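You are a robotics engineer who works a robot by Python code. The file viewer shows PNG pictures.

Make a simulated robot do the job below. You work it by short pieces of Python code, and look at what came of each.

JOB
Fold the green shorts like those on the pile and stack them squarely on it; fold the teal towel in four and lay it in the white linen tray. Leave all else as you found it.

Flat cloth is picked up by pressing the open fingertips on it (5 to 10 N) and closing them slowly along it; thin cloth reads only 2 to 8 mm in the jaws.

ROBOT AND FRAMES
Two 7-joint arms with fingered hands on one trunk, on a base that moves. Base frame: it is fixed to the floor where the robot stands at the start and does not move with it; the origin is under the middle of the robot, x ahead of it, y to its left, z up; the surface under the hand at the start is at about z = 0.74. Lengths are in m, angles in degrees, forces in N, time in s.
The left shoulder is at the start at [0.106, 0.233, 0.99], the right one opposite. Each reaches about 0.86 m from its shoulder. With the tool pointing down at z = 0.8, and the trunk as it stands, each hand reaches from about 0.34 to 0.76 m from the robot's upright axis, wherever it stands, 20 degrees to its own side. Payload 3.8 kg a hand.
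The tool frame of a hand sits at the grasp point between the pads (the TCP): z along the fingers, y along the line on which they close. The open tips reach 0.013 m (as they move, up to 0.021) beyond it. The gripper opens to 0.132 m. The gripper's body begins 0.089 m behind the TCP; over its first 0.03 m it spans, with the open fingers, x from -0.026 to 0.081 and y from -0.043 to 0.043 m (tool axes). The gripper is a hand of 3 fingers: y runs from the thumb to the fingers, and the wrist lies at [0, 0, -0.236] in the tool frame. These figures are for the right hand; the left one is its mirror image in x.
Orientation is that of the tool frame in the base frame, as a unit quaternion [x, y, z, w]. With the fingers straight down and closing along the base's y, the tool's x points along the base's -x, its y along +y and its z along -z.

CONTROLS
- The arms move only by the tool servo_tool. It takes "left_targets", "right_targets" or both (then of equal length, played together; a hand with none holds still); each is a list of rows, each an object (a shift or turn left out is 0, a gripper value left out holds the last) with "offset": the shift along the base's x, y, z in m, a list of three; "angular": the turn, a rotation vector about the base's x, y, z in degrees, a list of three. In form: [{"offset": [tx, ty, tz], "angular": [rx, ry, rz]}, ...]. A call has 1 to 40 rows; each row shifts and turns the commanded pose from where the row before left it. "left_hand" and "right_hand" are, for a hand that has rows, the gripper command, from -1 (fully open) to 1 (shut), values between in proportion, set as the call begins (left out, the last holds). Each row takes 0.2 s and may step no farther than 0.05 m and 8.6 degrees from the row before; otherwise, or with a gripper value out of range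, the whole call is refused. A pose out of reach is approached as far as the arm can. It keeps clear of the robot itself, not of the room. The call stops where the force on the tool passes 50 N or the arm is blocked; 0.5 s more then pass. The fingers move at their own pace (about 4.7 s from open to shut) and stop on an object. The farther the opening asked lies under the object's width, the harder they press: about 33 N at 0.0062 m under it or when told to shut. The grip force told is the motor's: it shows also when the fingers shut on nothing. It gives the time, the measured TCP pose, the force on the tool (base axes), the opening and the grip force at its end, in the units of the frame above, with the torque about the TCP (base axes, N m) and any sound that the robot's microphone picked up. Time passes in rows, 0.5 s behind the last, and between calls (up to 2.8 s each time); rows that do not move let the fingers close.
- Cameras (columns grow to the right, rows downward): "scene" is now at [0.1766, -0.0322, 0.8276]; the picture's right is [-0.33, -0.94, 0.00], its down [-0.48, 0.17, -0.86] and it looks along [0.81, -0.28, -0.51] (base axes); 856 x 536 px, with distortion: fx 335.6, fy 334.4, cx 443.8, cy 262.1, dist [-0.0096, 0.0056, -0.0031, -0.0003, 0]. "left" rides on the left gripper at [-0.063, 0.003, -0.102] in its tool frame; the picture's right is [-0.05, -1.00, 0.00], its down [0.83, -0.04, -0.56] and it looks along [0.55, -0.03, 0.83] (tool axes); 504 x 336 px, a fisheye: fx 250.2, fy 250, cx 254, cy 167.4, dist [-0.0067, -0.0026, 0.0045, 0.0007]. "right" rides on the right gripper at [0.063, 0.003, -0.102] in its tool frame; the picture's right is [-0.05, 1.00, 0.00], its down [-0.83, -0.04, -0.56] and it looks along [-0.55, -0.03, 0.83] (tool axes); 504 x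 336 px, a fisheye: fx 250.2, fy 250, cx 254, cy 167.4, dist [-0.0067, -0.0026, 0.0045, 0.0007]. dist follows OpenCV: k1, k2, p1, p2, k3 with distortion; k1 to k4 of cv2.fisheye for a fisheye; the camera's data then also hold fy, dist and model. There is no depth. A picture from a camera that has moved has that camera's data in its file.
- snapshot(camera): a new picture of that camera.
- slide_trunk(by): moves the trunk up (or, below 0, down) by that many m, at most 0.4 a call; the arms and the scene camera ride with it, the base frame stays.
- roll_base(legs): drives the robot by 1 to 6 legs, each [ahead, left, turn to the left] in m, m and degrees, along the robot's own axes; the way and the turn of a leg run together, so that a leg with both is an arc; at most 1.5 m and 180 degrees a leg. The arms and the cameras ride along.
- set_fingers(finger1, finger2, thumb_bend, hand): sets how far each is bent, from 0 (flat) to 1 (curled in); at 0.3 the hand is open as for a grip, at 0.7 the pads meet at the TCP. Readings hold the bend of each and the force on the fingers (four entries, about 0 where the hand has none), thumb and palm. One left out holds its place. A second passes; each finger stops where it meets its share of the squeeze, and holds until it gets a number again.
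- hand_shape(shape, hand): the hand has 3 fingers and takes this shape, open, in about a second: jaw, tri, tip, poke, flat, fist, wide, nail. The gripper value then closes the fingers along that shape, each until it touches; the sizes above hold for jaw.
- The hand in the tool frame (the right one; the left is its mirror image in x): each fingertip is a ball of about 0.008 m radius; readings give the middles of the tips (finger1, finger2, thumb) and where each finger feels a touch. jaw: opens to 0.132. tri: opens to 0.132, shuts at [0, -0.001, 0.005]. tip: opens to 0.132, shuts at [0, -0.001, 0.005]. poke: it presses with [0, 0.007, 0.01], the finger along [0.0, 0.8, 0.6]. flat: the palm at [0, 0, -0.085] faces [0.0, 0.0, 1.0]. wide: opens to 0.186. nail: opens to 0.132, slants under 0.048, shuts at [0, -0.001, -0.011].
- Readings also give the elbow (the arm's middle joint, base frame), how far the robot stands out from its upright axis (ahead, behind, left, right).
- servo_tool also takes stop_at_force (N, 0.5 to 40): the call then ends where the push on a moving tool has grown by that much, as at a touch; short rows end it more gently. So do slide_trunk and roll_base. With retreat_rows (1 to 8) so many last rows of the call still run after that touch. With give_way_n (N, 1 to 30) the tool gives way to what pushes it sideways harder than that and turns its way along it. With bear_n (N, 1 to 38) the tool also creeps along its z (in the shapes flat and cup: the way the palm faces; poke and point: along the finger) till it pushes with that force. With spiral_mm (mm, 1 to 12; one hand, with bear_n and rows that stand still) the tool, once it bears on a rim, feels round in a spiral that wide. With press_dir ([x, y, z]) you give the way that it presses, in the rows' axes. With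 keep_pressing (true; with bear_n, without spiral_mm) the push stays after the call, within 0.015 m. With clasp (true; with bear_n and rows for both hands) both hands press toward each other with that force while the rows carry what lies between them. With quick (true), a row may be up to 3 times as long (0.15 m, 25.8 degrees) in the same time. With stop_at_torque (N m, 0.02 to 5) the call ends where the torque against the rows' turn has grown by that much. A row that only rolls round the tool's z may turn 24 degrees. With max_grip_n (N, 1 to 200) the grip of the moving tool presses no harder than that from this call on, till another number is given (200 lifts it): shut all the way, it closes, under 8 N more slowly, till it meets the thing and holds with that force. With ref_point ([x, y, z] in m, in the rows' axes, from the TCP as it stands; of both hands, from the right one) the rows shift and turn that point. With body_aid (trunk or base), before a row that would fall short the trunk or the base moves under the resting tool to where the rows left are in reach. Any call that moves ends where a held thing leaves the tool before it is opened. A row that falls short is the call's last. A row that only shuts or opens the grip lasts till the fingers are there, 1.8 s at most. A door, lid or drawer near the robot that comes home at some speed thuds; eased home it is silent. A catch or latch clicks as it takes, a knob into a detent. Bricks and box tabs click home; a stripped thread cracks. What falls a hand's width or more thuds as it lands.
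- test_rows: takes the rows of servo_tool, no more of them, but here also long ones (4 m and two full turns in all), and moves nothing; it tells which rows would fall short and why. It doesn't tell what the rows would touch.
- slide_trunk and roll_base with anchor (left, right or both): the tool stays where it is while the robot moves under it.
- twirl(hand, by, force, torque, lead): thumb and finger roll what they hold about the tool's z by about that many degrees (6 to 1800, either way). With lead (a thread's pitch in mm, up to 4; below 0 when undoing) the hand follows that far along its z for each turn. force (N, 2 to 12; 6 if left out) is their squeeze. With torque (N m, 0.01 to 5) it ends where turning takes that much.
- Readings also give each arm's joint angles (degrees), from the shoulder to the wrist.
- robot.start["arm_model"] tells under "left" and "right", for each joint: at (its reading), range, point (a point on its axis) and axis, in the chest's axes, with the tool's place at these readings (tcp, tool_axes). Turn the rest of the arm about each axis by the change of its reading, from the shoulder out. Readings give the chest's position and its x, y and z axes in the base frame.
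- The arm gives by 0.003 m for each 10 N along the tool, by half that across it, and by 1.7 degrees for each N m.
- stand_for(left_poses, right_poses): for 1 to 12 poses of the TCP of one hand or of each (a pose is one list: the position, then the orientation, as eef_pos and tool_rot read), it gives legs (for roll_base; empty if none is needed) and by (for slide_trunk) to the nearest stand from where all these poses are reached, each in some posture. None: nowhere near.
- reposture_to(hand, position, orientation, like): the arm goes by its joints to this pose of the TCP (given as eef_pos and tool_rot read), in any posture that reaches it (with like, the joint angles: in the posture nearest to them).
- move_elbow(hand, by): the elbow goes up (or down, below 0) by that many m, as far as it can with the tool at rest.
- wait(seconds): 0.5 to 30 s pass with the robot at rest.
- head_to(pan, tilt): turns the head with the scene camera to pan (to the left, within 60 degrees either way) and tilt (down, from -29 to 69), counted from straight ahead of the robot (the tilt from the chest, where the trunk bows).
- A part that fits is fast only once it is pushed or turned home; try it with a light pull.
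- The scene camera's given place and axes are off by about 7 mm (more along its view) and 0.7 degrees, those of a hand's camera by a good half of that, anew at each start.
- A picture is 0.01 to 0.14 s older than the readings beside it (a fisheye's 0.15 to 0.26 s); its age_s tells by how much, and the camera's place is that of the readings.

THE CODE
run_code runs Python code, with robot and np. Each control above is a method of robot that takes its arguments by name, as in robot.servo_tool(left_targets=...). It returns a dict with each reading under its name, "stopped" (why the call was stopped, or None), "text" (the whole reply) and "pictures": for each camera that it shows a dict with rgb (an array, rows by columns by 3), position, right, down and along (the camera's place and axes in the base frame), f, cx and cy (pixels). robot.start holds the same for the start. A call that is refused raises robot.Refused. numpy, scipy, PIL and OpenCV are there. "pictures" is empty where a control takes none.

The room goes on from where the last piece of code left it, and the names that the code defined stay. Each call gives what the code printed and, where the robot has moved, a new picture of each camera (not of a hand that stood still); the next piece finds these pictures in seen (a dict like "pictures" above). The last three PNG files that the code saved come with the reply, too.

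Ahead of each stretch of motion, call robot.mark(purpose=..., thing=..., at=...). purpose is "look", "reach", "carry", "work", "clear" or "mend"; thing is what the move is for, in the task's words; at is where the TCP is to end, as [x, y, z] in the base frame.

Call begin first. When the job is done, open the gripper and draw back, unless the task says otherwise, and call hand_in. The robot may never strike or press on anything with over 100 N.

Request:
begin()

```text
The code runs in /workdir/runs/start0.
time_s: 0.0
left_eef_pos: [0.4367, 0.0635, 0.8645]
left_tool_rot: [0.001, 1.0, -0.001, -0.002]
left_wrist_force: [0.0, 0.0, 0.0]
left_moment: [0.0, 0.0, 0.0]
left_opening: 0.1319
left_grip_force: 0.0
left_shape: jaw
left_bend: [0.3, 0.3, 0.3]
left_finger forces: [0.0, 0.0, 0.0, 0.1, 0.0, 0.0]
left_fingertips: [[-0.012, 0.0742, 0.0049], [0.0111, 0.0745, 0.0054], [0.0002, -0.0755, 0.0033]]
left_joint angles: [126.5, 56.1, -66.7, 113.8, -75.1, 97.6, -2.1]
left_elbow: [0.3979, 0.356, 1.0541]
right_eef_pos: [0.3836, -0.3327, 0.929]
right_tool_rot: [-0.002, 1.0, 0.001, -0.005]
right_wrist_force: [0.0, 0.0, 0.0]
right_moment: [0.0, 0.0, 0.0]
right_opening: 0.1319
right_grip_force: 0.2
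right_shape: jaw
right_bend: [0.3, 0.3, 0.3]
right_finger forces: [0.1, 0.0, 0.0, 0.0, 0.0, 0.1]
right_fingertips: [[0.0119, 0.0746, 0.005], [-0.0116, 0.0741, 0.0051], [0.0001, -0.0749, 0.0032]]
right_joint angles: [144.7, 108.0, -83.7, 124.1, -62.7, 103.1, 139.3]
right_elbow: [0.1779, -0.5341, 1.0871]
trunk travel left (down, up): [-0.281, 0.201]
robot x, y, heading: [-0.0011, -0.0002, 0.1]
stands out: [0.52, 0.29, 0.42, 0.61]
chest position: [0.0581, 0.0, 0.9842]
chest axes: [[0.8328, 0.0, -0.5536], [0.0, 1.0, 0.0], [0.5536, 0.0, 0.8328]]
head pan, tilt: [-19.3, 30.7]
at 0 s; pictures: scene, right, left
```

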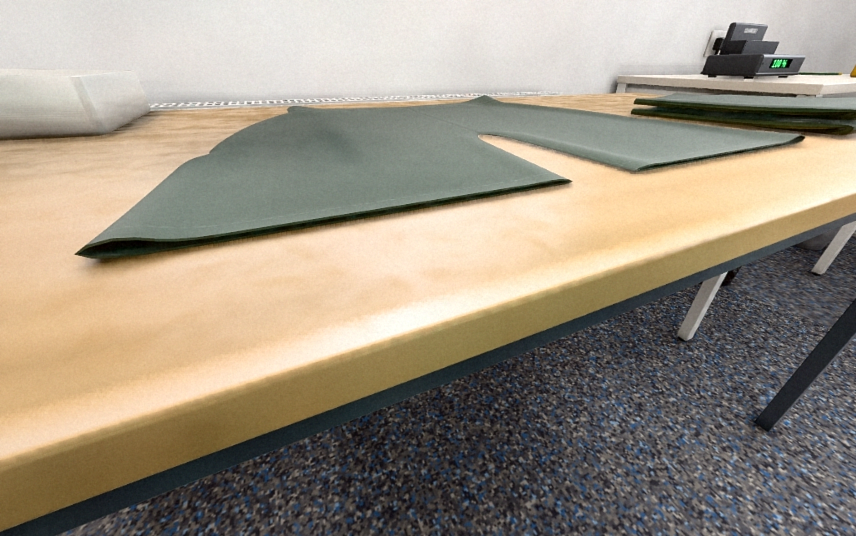

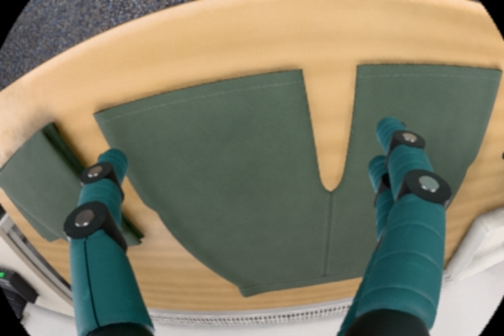

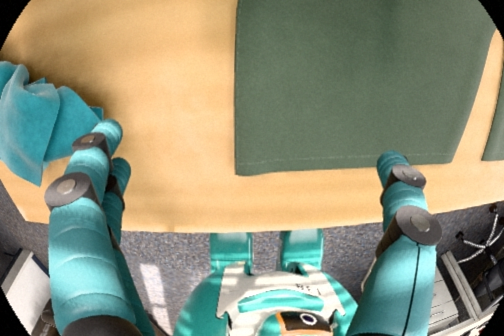

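```python
import json
s=robot.start
for k,v in s.items():
    if k=='pictures':
        for c,p in v.items():
            print(c,{kk:(vv if kk!='rgb' else vv.shape) for kk,vv in p.items()})
    else: print(k,v)
print([m for m in dir(robot) if not m.startswith('_')])
```

```text
stopped None
text time_s: 0.0
left_eef_pos: [0.4367, 0.0635, 0.8645]
left_tool_rot: [0.001, 1.0, -0.001, -0.002]
left_wrist_force: [0.0, 0.0, 0.0]
left_moment: [0.0, 0.0, 0.0]
left_opening: 0.1319
left_grip_force: 0.0
left_shape: jaw
left_bend: [0.3, 0.3, 0.3]
left_finger forces: [0.0, 0.0, 0.0, 0.1, 0.0, 0.0]
left_fingertips: [[-0.012, 0.0742, 0.0049], [0.0111, 0.0745, 0.0054], [0.0002, -0.0755, 0.0033]]
left_joint angles: [126.5, 56.1, -66.7, 113.8, -75.1, 97.6, -2.1]
left_elbow: [0.3979, 0.356, 1.0541]
right_eef_pos: [0.3836, -0.3327, 0.929]
right_tool_rot: [-0.002, 1.0, 0.001, -0.005]
right_wrist_force: [0.0, 0.0, 0.0]
right_moment: [0.0, 0.0, 0.0]
right_opening: 0.1319
right_grip_force: 0.2
right_shape: jaw
right_bend: [0.3, 0.3, 0.3]
right_finger forces: [0.1, 0.0, 0.0, 0.0, 0.0, 0.1]
right_fingertips: [[0.0119, 0.0746, 0.005], [-0.0116, 0.0741, 0.0051], [0.0001, -0.0749, 0.0032]]
right_joint angles: [144.7, 108.0, -83.7, 124.1, -62.7, 103.1, 139.3]
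right_elbow: [0.1779, -0.5341, 1.0871]
trunk travel left (down, up): [-0.281, 0.201]
robot x, y, heading: [-0.0011, -0.0002, 0.1]
stands out: [0.52, 0.29, 0.42, 0.61]
chest position: [0.0581, 0.0, 0.9842]
chest axes: [[0.8328, 0.0, -0.5536], [0.0, 1.0, 0.0], [0.5536, 0.0, 0.8328]]
head pan, tilt: [-19.3, 30.7]
time_s 0.0
left_eef_pos [0.4367, 0.0635, 0.8645]
left_tool_rot [0.001, 1.0, -0.001, -0.002]
left_wrist_force [0.0, 0.0, 0.0]
left_moment [0.0, 0.0, 0.0]
left_opening 0.1319
left_grip_force 0.0
left_shape jaw
left_bend [0.3, 0.3, 0.3]
left_finger forces [0.0, 0.0, 0.0, 0.1, 0.0, 0.0]
left_fingertips [[-0.012, 0.0742, 0.0049], [0.0111, 0.0745, 0.0054], [0.0002, -0.0755, 0.0033]]
left_joint angles [126.5, 56.1, -66.7, 113.8, -75.1, 97.6, -2.1]
left_elbow [0.3979, 0.356, 1.0541]
right_eef_pos [0.3836, -0.3327, 0.929]
right_tool_rot [-0.002, 1.0, 0.001, -0.005]
right_wrist_force [0.0, 0.0, 0.0]
right_moment [0.0, 0.0, 0.0]
right_opening 0.1319
right_grip_force 0.2
right_shape jaw
right_bend [0.3, 0.3, 0.3]
right_finger forces [0.1, 0.0, 0.0, 0.0, 0.0, 0.1]
right_fingertips [[0.0119, 0.0746, 0.005], [-0.0116, 0.0741, 0.0051], [0.0001, -0.0749, 0.0032]]
right_joint angles [144.7, 108.0, -83.7, 124.1, -62.7, 103.1, 139.3]
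right_elbow [0.1779, -0.5341, 1.0871]
trunk travel left (down, up) [-0.281, 0.201]
robot x, y, heading [-0.0011, -0.0002, 0.1]
stands out [0.52, 0.29, 0.42, 0.61]
chest position [0.0581, 0.0, 0.9842]
chest axes [[0.8328, 0.0, -0.5536], [0.0, 1.0, 0.0], [0.5536, 0.0, 0.8328]]
head pan, tilt [-19.3, 30.7]
scene {'position': array([ 0.1766, -0.0322,  0.8276]), 'right': array([-0.3312, -0.9435,  0.    ]), 'down': array([-0.4814,  0.169 , -0.86  ]), 'along': array([ 0.8115, -0.2849, -0.5103]), 'f': 335.6, 'cx': 443.8, 'cy': 262.1, 'fy': 334.4, 'dist': array([-0.0096,  0.0056, -0.0031, -0.0003,  0.    ]), 'model': 'radial', 'age_s': 0.031, 'rgb': (536, 856, 3)}
right {'position': array([ 0.3213, -0.3302,  1.031 ]), 'right': array([0.0479, 0.9989, 0.0013]), 'down': array([ 0.8353, -0.0407,  0.5482]), 'along': array([ 0.5476, -0.0251, -0.8363]), 'f': 250.2, 'cx': 254.0, 'cy': 167.4, 'fy': 250.0, 'dist': array([-0.0067, -0.0026,  0.0045,  0.0007]), 'model': 'fisheye', 'age_s': 0.179, 'rgb': (336, 504, 3)}
left {'position': array([0.5   , 0.0668, 0.9657]), 'right': array([ 5.130e-02, -9.987e-01,  7.000e-04]), 'down': array([-0.8288, -0.0422,  0.558 ]), 'along': array([-0.5572, -0.0292, -0.8299]), 'f': 250.2, 'cx': 254.0, 'cy': 167.4, 'fy': 250.0, 'dist': array([-0.0067, -0.0026,  0.0045,  0.0007]), 'model': 'fisheye', 'age_s': 0.158, 'rgb': (336, 504, 3)}
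arm_model {'left': {'at': [126.54, 56.07, -66.69, 113.79, -75.06, 97.59, -2.11], 'range': [[-66.0, 170.0], [-23.0, 147.0], [-147.0, 147.0], [2.0, 144.0], [-164.0, 164.0], [-115.0, 115.0], [-172.0, 172.0]], 'point': [[0.02, 0.1739, 0.0], [0.0364, 0.2333, 0.0311], [0.0969, 0.278, 0.0919], [0.2448, 0.3565, 0.2461], [0.2602, 0.2642, 0.2806], [0.2513, 0.0638, 0.3072], [0.2816, 0.0637, 0.2613]], 'axis': [[0.0, -0.9553, -0.2955], [-0.5954, -0.2374, 0.7675], [-0.6254, -0.4626, -0.6283], [0.7464, -0.1199, -0.6546], [0.0441, 0.9904, -0.1312], [0.8341, 0.0358, 0.5505], [-0.5509, 0.0016, 0.8346]], 'slides': [False, False, False, False, False, False, False], 'tcp': [0.3815, 0.0634, 0.1099], 'tool_axes': [[-0.8346, 0.001, -0.5509], [0.0017, 1.0, -0.0008], [0.5509, -0.0016, -0.8346]]}, 'right': {'at': [144.74, 108.01, -83.75, 124.11, -62.67, 103.06, 139.27], 'range': [[-66.0, 170.0], [-23.0, 147.0], [-147.0, 147.0], [2.0, 144.0], [-164.0, 164.0], [-115.0, 115.0], [-172.0, 172.0]], 'point': [[0.02, -0.1739, 0.0], [0.0318, -0.232, 0.0354], [0.031, -0.3247, 0.0629], [0.0434, -0.5338, 0.1519], [0.09, -0.4827, 0.2238], [0.1721, -0.3329, 0.3322], [0.2022, -0.3328, 0.2862]], 'axis': [[0.0, -0.9553, 0.2955], [0.8166, -0.1706, -0.5514], [-0.0083, -0.9587, 0.2843], [-0.8746, 0.1448, 0.4628], [0.406, 0.7403, 0.5358], [-0.637, 0.6497, -0.415], [0.5466, 0.001, -0.8374]], 'slides': [False, False, False, False, False, False, False], 'tcp': [0.3013, -0.3327, 0.1343], 'tool_axes': [[-0.8374, -0.0038, -0.5466], [-0.0037, 1.0, -0.0012], [0.5466, 0.001, -0.8374]]}}
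['Refused', 'start']
at 0 s; pictures: none, as the robot has not moved
```

```python
import cv2, numpy as np
from PIL import Image
from scipy.spatial.transform import Rotation as Rot
np.set_printoptions(precision=4,suppress=True,linewidth=160)
def camR(p): return np.stack([p['right'],p['down'],p['along']],1)
def proj(p,P):
    P=np.asarray(P,float); sh=P.shape[:-1]
    Q=(P.reshape(-1,3)-p['position'])@camR(p)
    d=p['dist']
    if p['model']=='fisheye':
        r=np.hypot(Q[:,0],Q[:,1]); th=np.arctan2(r,Q[:,2])
        td=th*(1+d[0]*th**2+d[1]*th**4+d[2]*th**6+d[3]*th**8)
        u=p['cx']+p['f']*td*Q[:,0]/np.maximum(r,1e-9); v=p['cy']+p['fy']*td*Q[:,1]/np.maximum(r,1e-9)
        bad=th>1.35
    else:
        z=np.maximum(Q[:,2],1e-6); x=Q[:,0]/z; y=Q[:,1]/z; r2=x*x+y*y
        k=1+d[0]*r2+d[1]*r2**2+d[4]*r2**3
        u=p['cx']+p['f']*(x*k+2*d[2]*x*y+d[3]*(r2+2*x*x)); v=p['cy']+p['fy']*(y*k+d[2]*(r2+2*y*y)+2*d[3]*x*y)
        bad=(Q[:,2]<0.01)|(r2>4)
    u[bad]=-1e4; v[bad]=-1e4
    return np.stack([u,v],-1).reshape(sh+(2,))
def ray(p,uv):
    uv=np.asarray(uv,float).reshape(-1,1,2)
    K=np.array([[p['f'],0,p['cx']],[0,p['fy'],p['cy']],[0,0,1]])
    if p['model']=='fisheye':
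        x=(uv[:,0,0]-p['cx'])/p['f']; y=(uv[:,0,1]-p['cy'])/p['fy']; td=np.hypot(x,y); th=td.copy(); d=p['dist']
        for i in range(20): th=td/(1+d[0]*th**2+d[1]*th**4+d[2]*th**6+d[3]*th**8)
        v=np.stack([np.sin(th)*x/np.maximum(td,1e-9),np.sin(th)*y/np.maximum(td,1e-9),np.cos(th)],1)
    else:
        n=cv2.undistortPoints(uv,K,np.array(p['dist']))[:,0]
        v=np.c_[n,np.ones(len(n))]
    v=v@camR(p).T
    return v/np.linalg.norm(v,axis=1,keepdims=True)
def onz(p,uv,z=0.74):
    v=ray(p,uv); t=(z-p['position'][2])/v[:,2]
    return p['position']+v*t[:,None]
def tri(obs):
    A=np.zeros((3,3)); b=np.zeros(3); L=[]
    for p,uv in obs:
        v=ray(p,uv)[0]; M=np.eye(3)-np.outer(v,v); A+=M; b+=M@p['position']; L.append((M,p['position']))
    X=np.linalg.solve(A,b)
    return X,[float(np.linalg.norm(M@(X-o))) for M,o in L]
def top(p,xr=(0.15,1.0),yr=(-1.0,0.8),z=0.74,s=700,name=None,grid=0.1):
    W=int((yr[1]-yr[0])*s); H=int((xr[1]-xr[0])*s)
    Y=yr[1]-(np.arange(W)+.5)/s; X=xr[1]-(np.arange(H)+.5)/s
    P=np.stack(np.broadcast_arrays(X[:,None],Y[None,:],np.full((H,W),z)),-1)
    uv=proj(p,P).astype(np.float32)
    im=cv2.remap(np.ascontiguousarray(p['rgb']),uv[...,0],uv[...,1],cv2.INTER_CUBIC)
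    if grid:
        ov=im.copy()
        for x in np.arange(np.ceil(xr[0]/grid)*grid,xr[1],grid):
            r=int((xr[1]-x)*s); cv2.line(ov,(0,r),(W,r),(255,0,0),1); cv2.putText(im,'%.2f'%x,(2,r-2),0,0.4,(255,0,255),1);cv2.putText(ov,'%.2f'%x,(2,r-2),0,0.4,(255,0,255),1)
        for y in np.arange(np.ceil(yr[0]/grid)*grid,yr[1],grid):
            c=int((yr[1]-y)*s); cv2.line(ov,(c,0),(c,H),(255,0,0),1); cv2.putText(im,'%.2f'%y,(c+2,12),0,0.4,(255,0,255),1);cv2.putText(ov,'%.2f'%y,(c+2,12),0,0.4,(255,0,255),1)
        im=cv2.addWeighted(im,0.7,ov,0.3,0)
    if name: Image.fromarray(im).save(name)
    return im
def crop(p,box=None,k=3,name='crop.png',gamma=1.0):
    im=p['rgb']
    if box: im=im[box[1]:box[3],box[0]:box[2]]
    im=cv2.resize(im,None,fx=k,fy=k,interpolation=cv2.INTER_CUBIC)
    if gamma!=1: im=(255*(im/255.)**gamma).astype(np.uint8)
    Image.fromarray(im).save(name)
P0=robot.start['pictures']
top(P0['right'],name='a.png'); top(P0['left'],name='b.png'); top(P0['scene'],name='c.png')
```

```text
at 0 s; pictures: a.png, b.png, c.png
```

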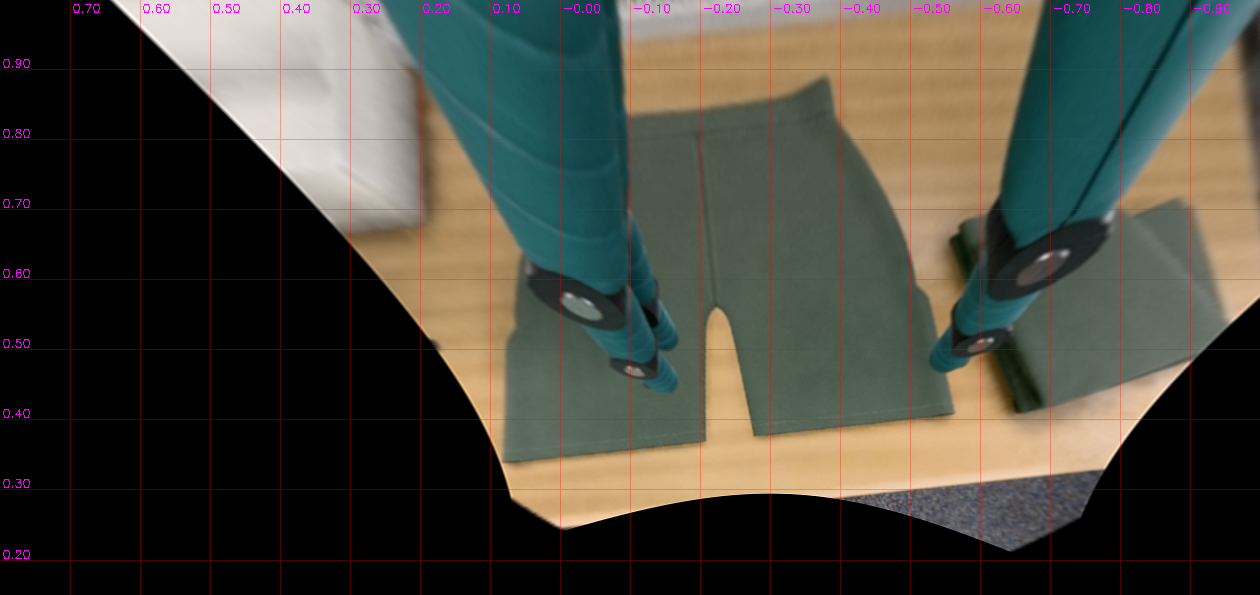

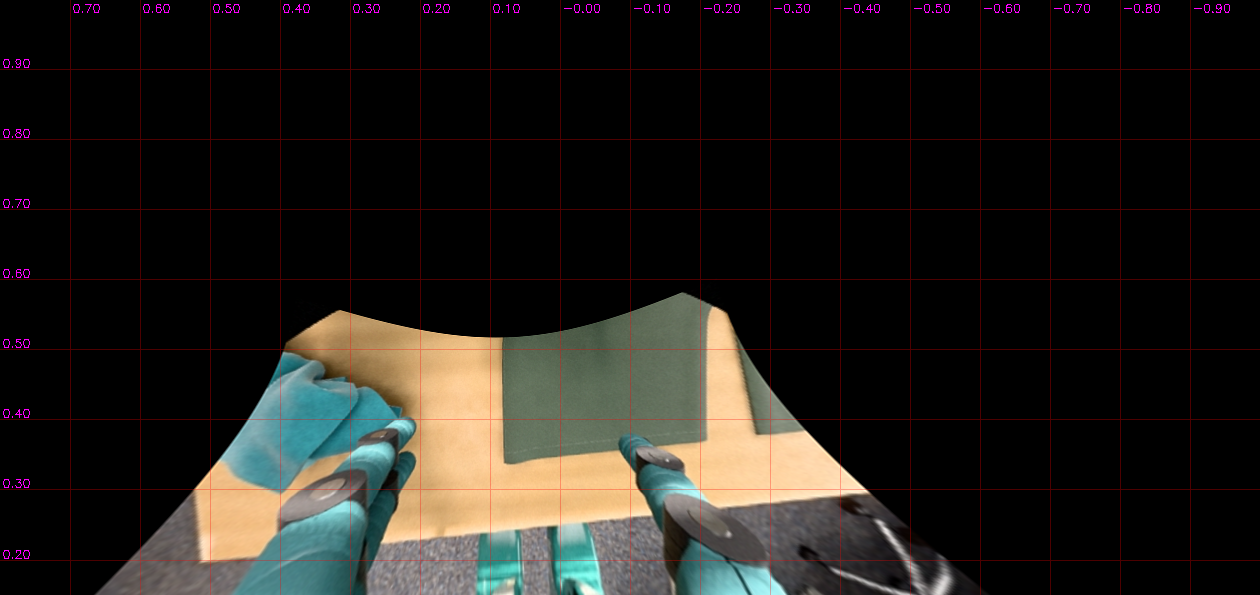

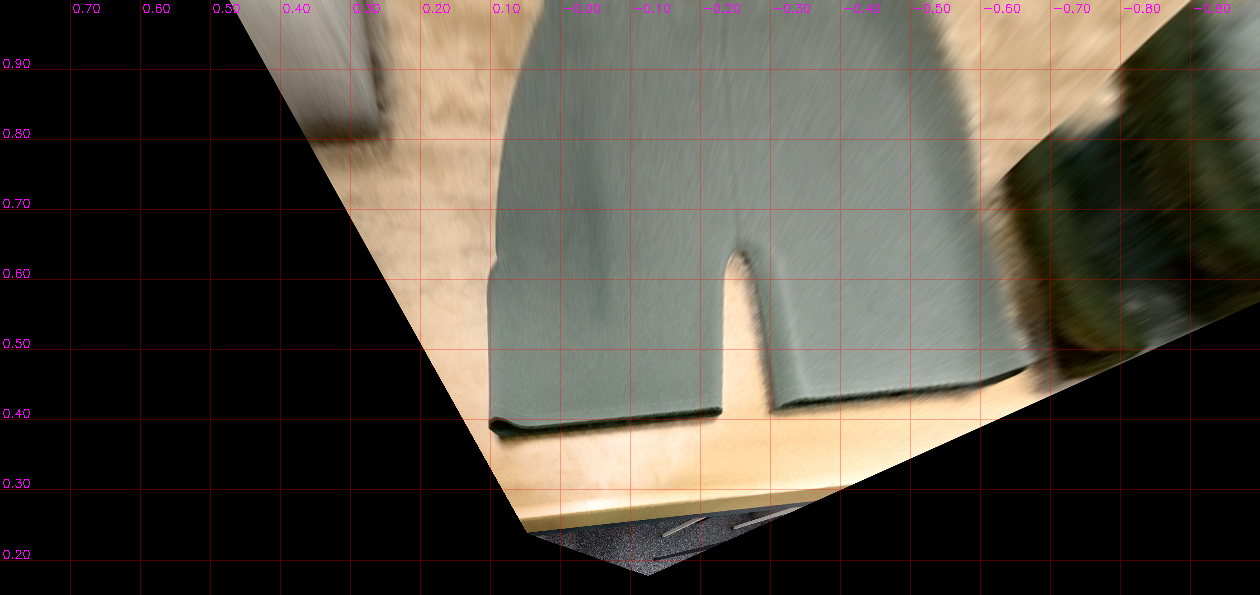

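```python
def show(r,keys=('time_s','stopped','left_eef_pos','left_tool_rot','left_wrist_force','left_opening','left_grip_force','right_eef_pos','right_tool_rot','right_wrist_force','right_opening','right_grip_force','robot x, y, heading','trunk travel left (down, up)')):
    for k in keys:
        if k in r: print(k,r[k])
robot.mark(purpose="look",thing="shorts, pile, towel and tray",at=[0.437,0.064,1.06])
r=robot.slide_trunk(by=0.2)
print(r['text'])
```

```text
time_s: 3.3
left_eef_pos: [0.4381, 0.0631, 1.0623]
left_tool_rot: [0.0, 1.0, 0.0, -0.005]
left_wrist_force: [0.1, 0.1, -0.1]
left_moment: [-0.01, 0.02, 0.0]
left_opening: 0.1319
left_grip_force: 0.0
left_shape: jaw
left_bend: [0.3, 0.3, 0.3]
left_finger forces: [0.0, 0.1, 0.0, 0.1, 0.0, 0.0]
left_fingertips: [[-0.012, 0.0742, 0.0049], [0.0111, 0.0745, 0.0054], [0.0002, -0.0755, 0.0033]]
left_joint angles: [96.3, 43.4, -63.4, 95.7, -81.7, 100.1, -16.2]
left_elbow: [0.329, 0.3359, 1.243]
right_eef_pos: [0.3848, -0.3329, 1.1268]
right_tool_rot: [-0.002, 1.0, 0.0, -0.007]
right_wrist_force: [0.5, -0.3, 0.2]
right_moment: [0.04, 0.09, 0.01]
right_opening: 0.1319
right_grip_force: 0.0
right_shape: jaw
right_bend: [0.3, 0.3, 0.3]
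right_finger forces: [0.1, 0.0, 0.0, 0.0, 0.0, 0.1]
right_fingertips: [[0.0119, 0.0746, 0.005], [-0.0116, 0.0741, 0.0051], [0.0001, -0.0749, 0.0032]]
right_joint angles: [85.3, 86.9, -51.8, 108.4, -70.7, 106.2, 135.6]
right_elbow: [0.1689, -0.5159, 1.2741]
trunk travel left (down, up): [-0.481, 0.001]
robot x, y, heading: [-0.001, -0.0002, 0.1]
stands out: [0.52, 0.28, 0.4, 0.58]
chest position: [-0.0176, 0.0, 1.1836]
chest axes: [[0.9928, 0.0001, -0.1199], [-0.0001, 1.0, 0.0001], [0.1199, -0.0001, 0.9928]]
head pan, tilt: [-19.3, 30.7]
at 3 s; pictures: scene, right, left
```

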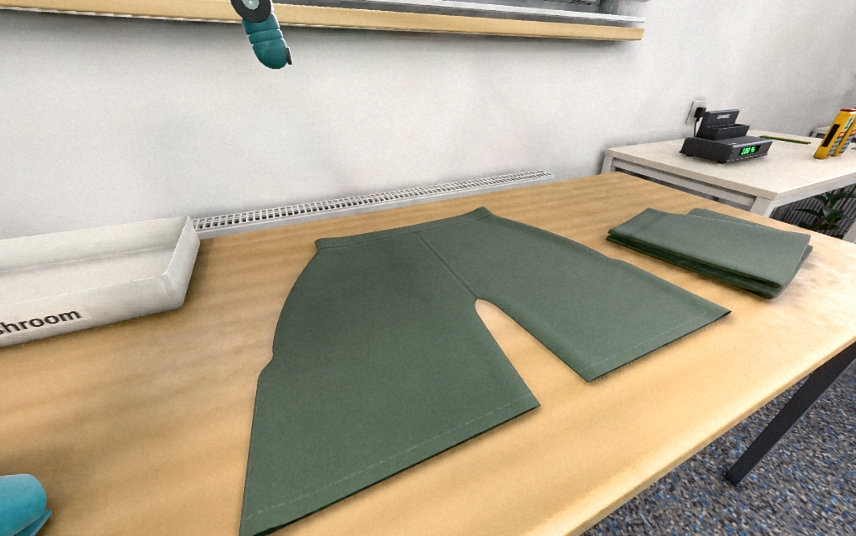

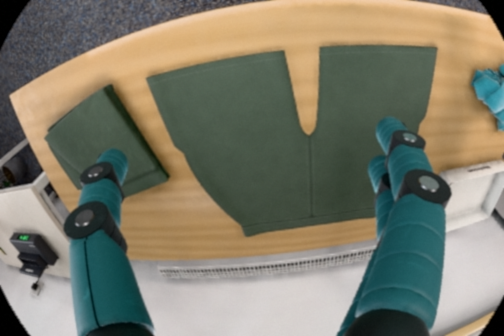

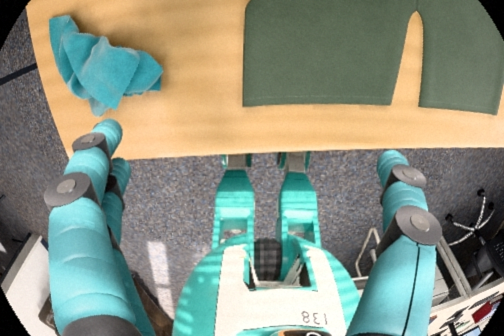

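```python
P1=dict(seen)
print(P1['scene']['position'],P1['scene']['along'])
crop(P1['scene'],(590,180,830,320),5,'a.png',0.7)
top(P1['right'],xr=(0.15,1.1),yr=(-1.1,0.7),name='b.png'); top(P1['scene'],xr=(0.15,1.1),yr=(-1.1,0.7),name='c.png')
```

```text
[ 0.2007 -0.0322  1.0635] [ 0.8112 -0.2848 -0.5108]
at 3 s; pictures: a.png, b.png, c.png
```

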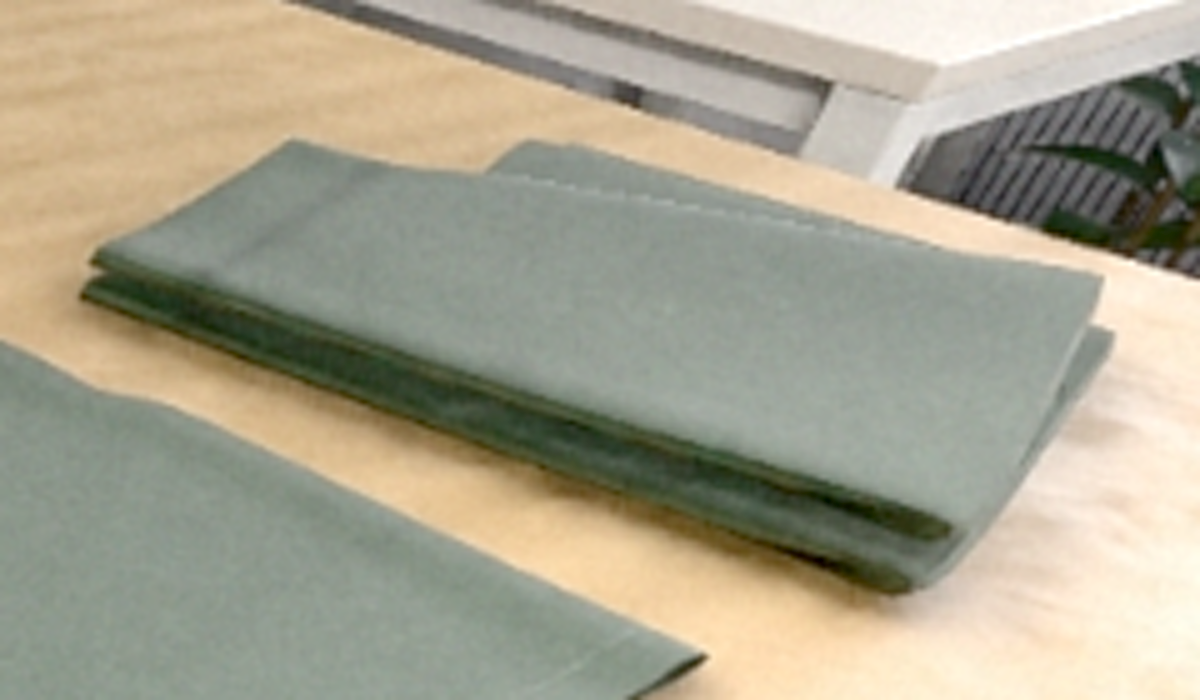

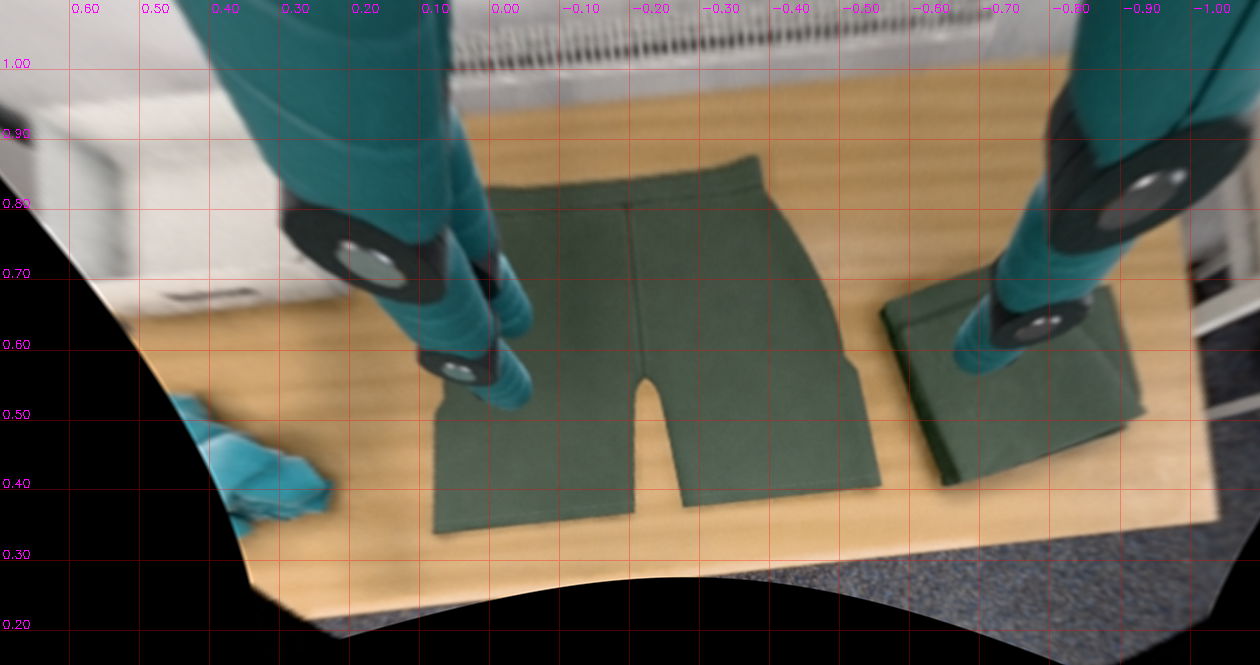

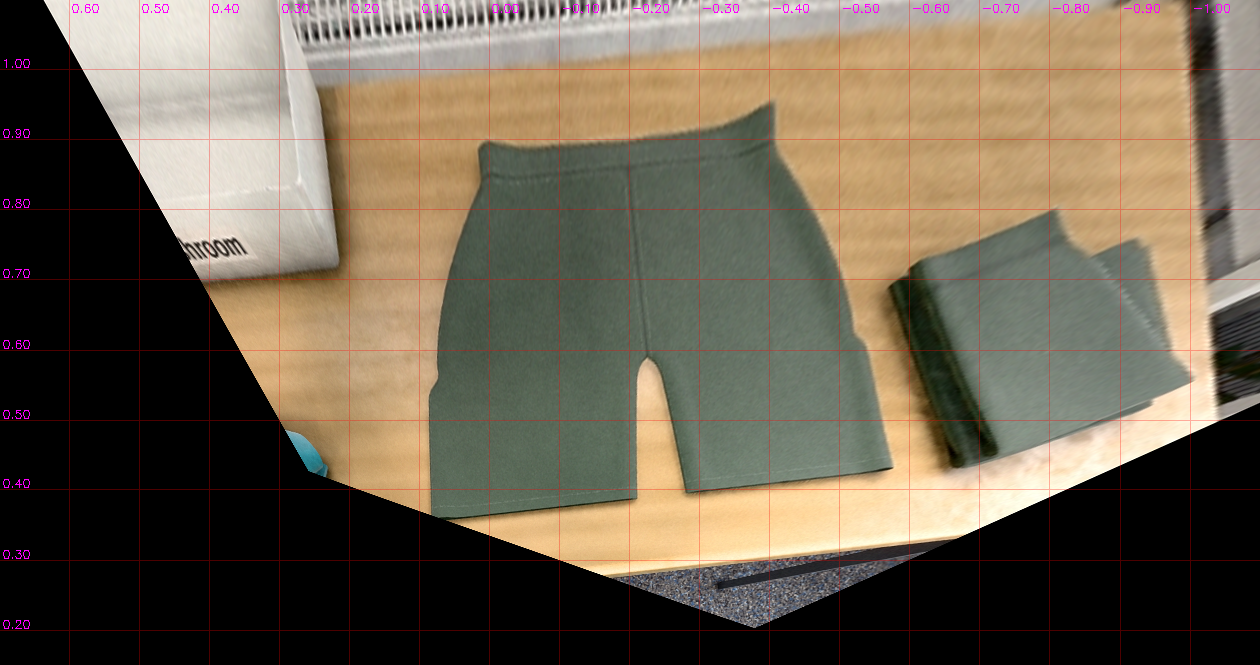

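```python
robot.mark(purpose="look",thing="pile of shorts",at=[0.385,-0.333,1.127])
r=robot.head_to(pan=-52,tilt=28)
Ppile=r['pictures'].get('scene') or robot.snapshot(camera='scene')['pictures']['scene']
Image.fromarray(Ppile['rgb']).save('a.png')
robot.mark(purpose="look",thing="teal towel and white linen tray",at=[0.438,0.063,1.062])
r=robot.head_to(pan=40,tilt=35)
print(r['head pan, tilt'])
```

```text
[39.9, 35.0]
at 7 s; pictures: scene, a.png
```

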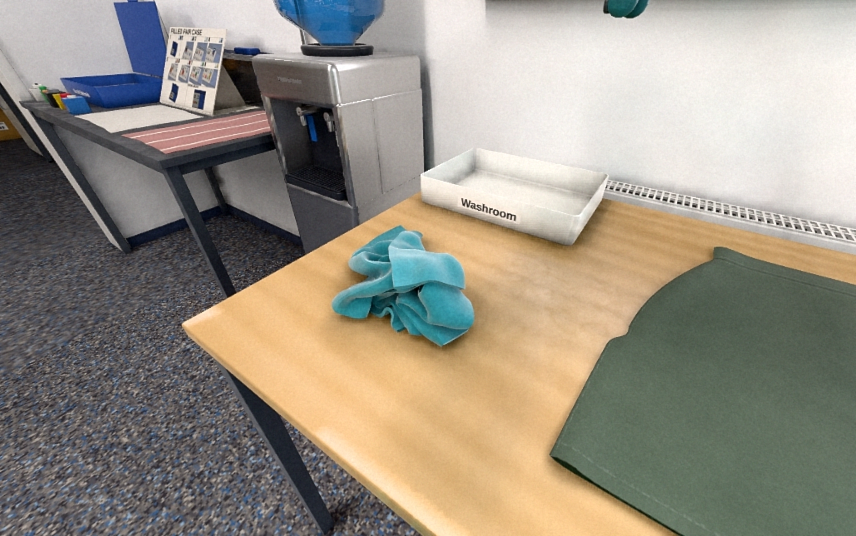

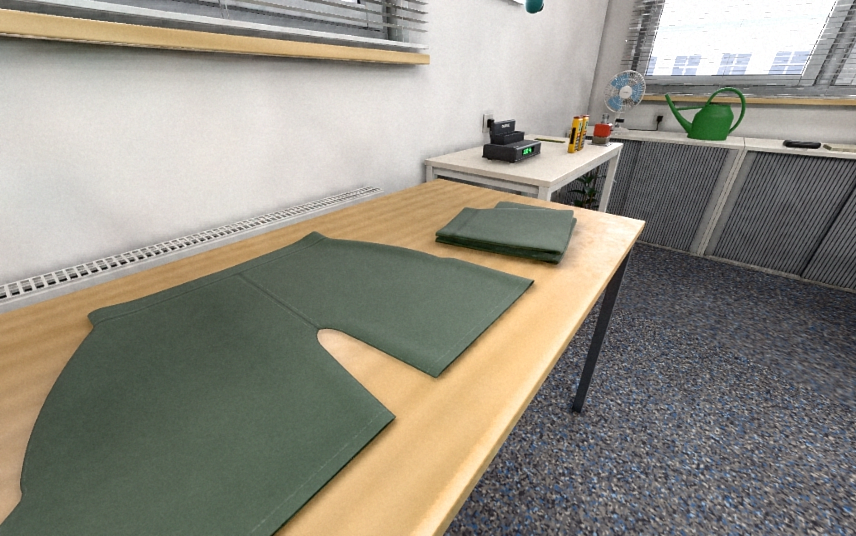

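```python
Ptow=seen['scene']
crop(Ppile,(420,185,600,280),7,'a.png',0.6)
crop(Ptow,(310,210,500,360),6,'b.png',0.9)
crop(P1['right'],(30,65,190,215),6,'c.png',0.6)
```

```text
at 7 s; pictures: a.png, b.png, c.png
```

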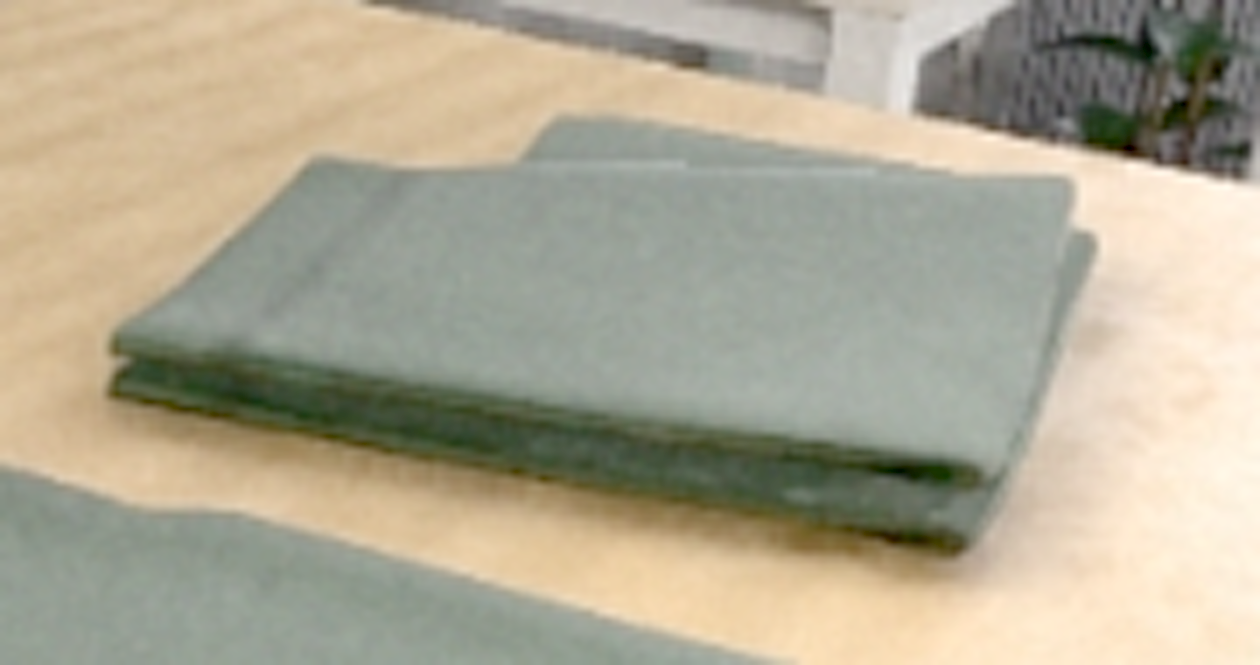

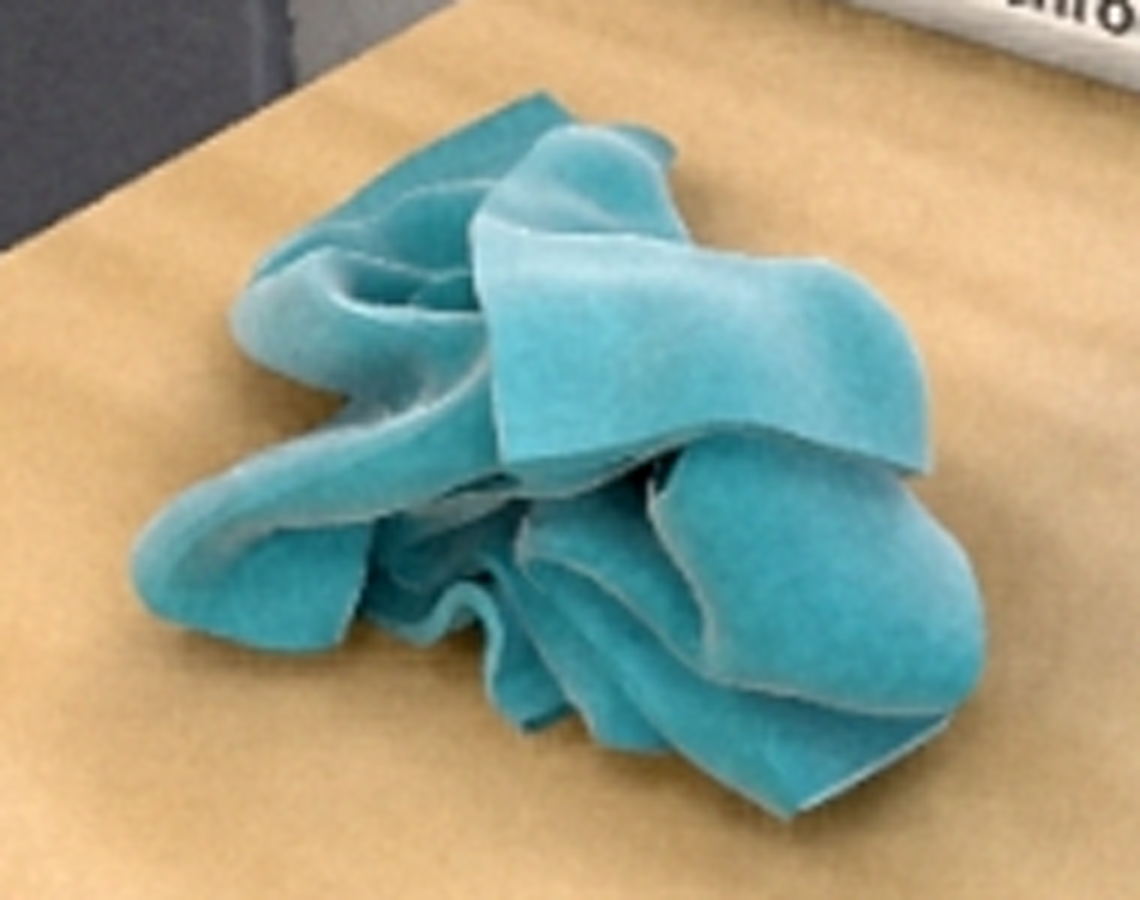

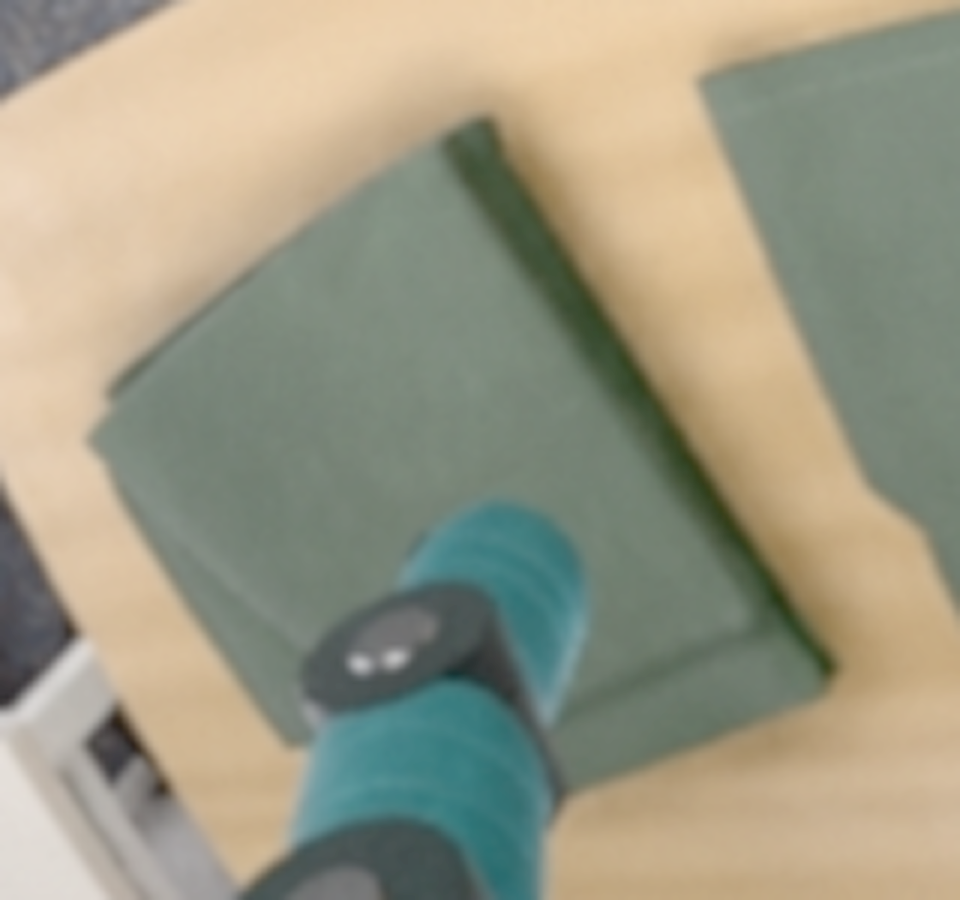

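```python
crop(P0['scene'],(615,80,856,150),6,'a.png',0.5)
crop(P0['right'],(0,105,160,265),6,'b.png',0.55)
crop(P1['left'],(30,0,190,130),7,'c.png',1.0)
```

```text
at 7 s; pictures: a.png, b.png, c.png
```

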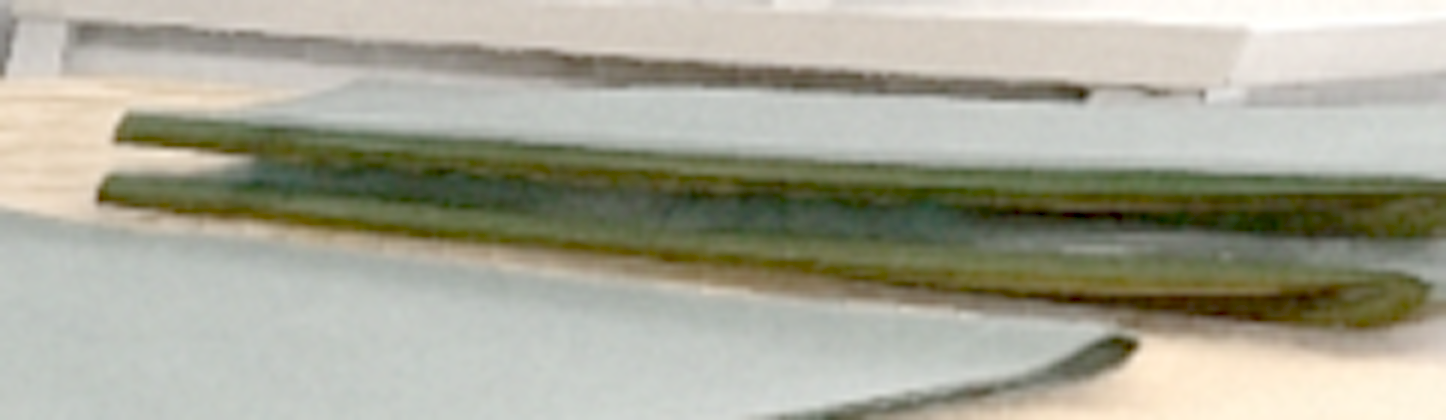

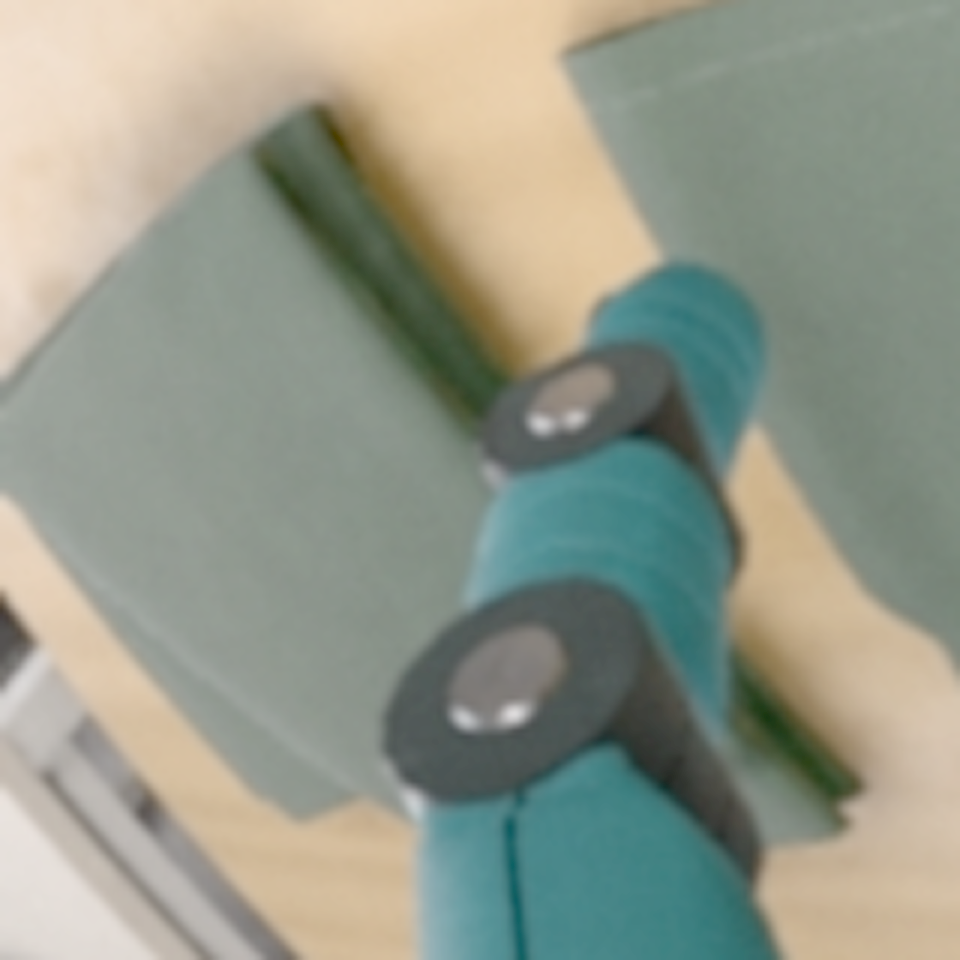

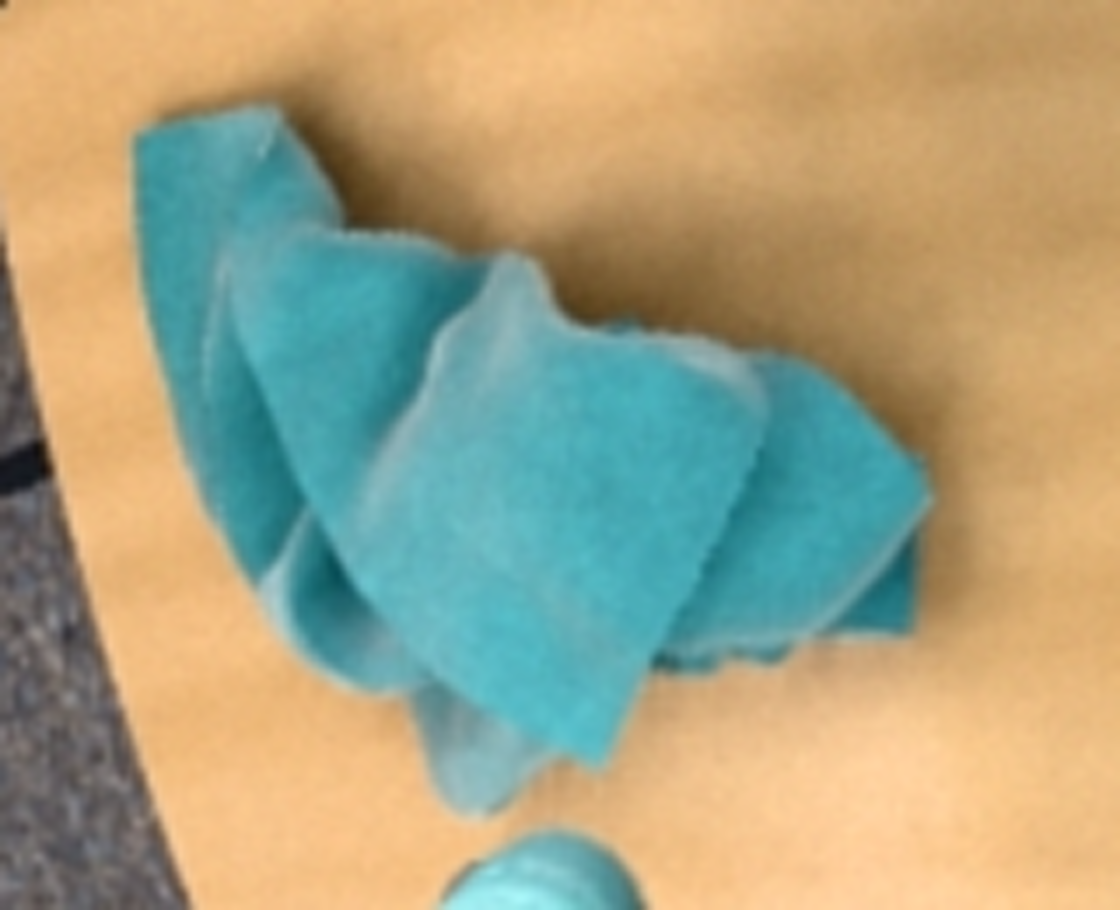

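```python
crop(P1['left'],(150,130,400,336),4,'a.png',1.0)
crop(P1['right'],(130,30,450,250),4,'b.png',0.7)
crop(P1['scene'],(220,190,750,536),2,'c.png',0.7)
```

```text
at 7 s; pictures: a.png, b.png, c.png
```

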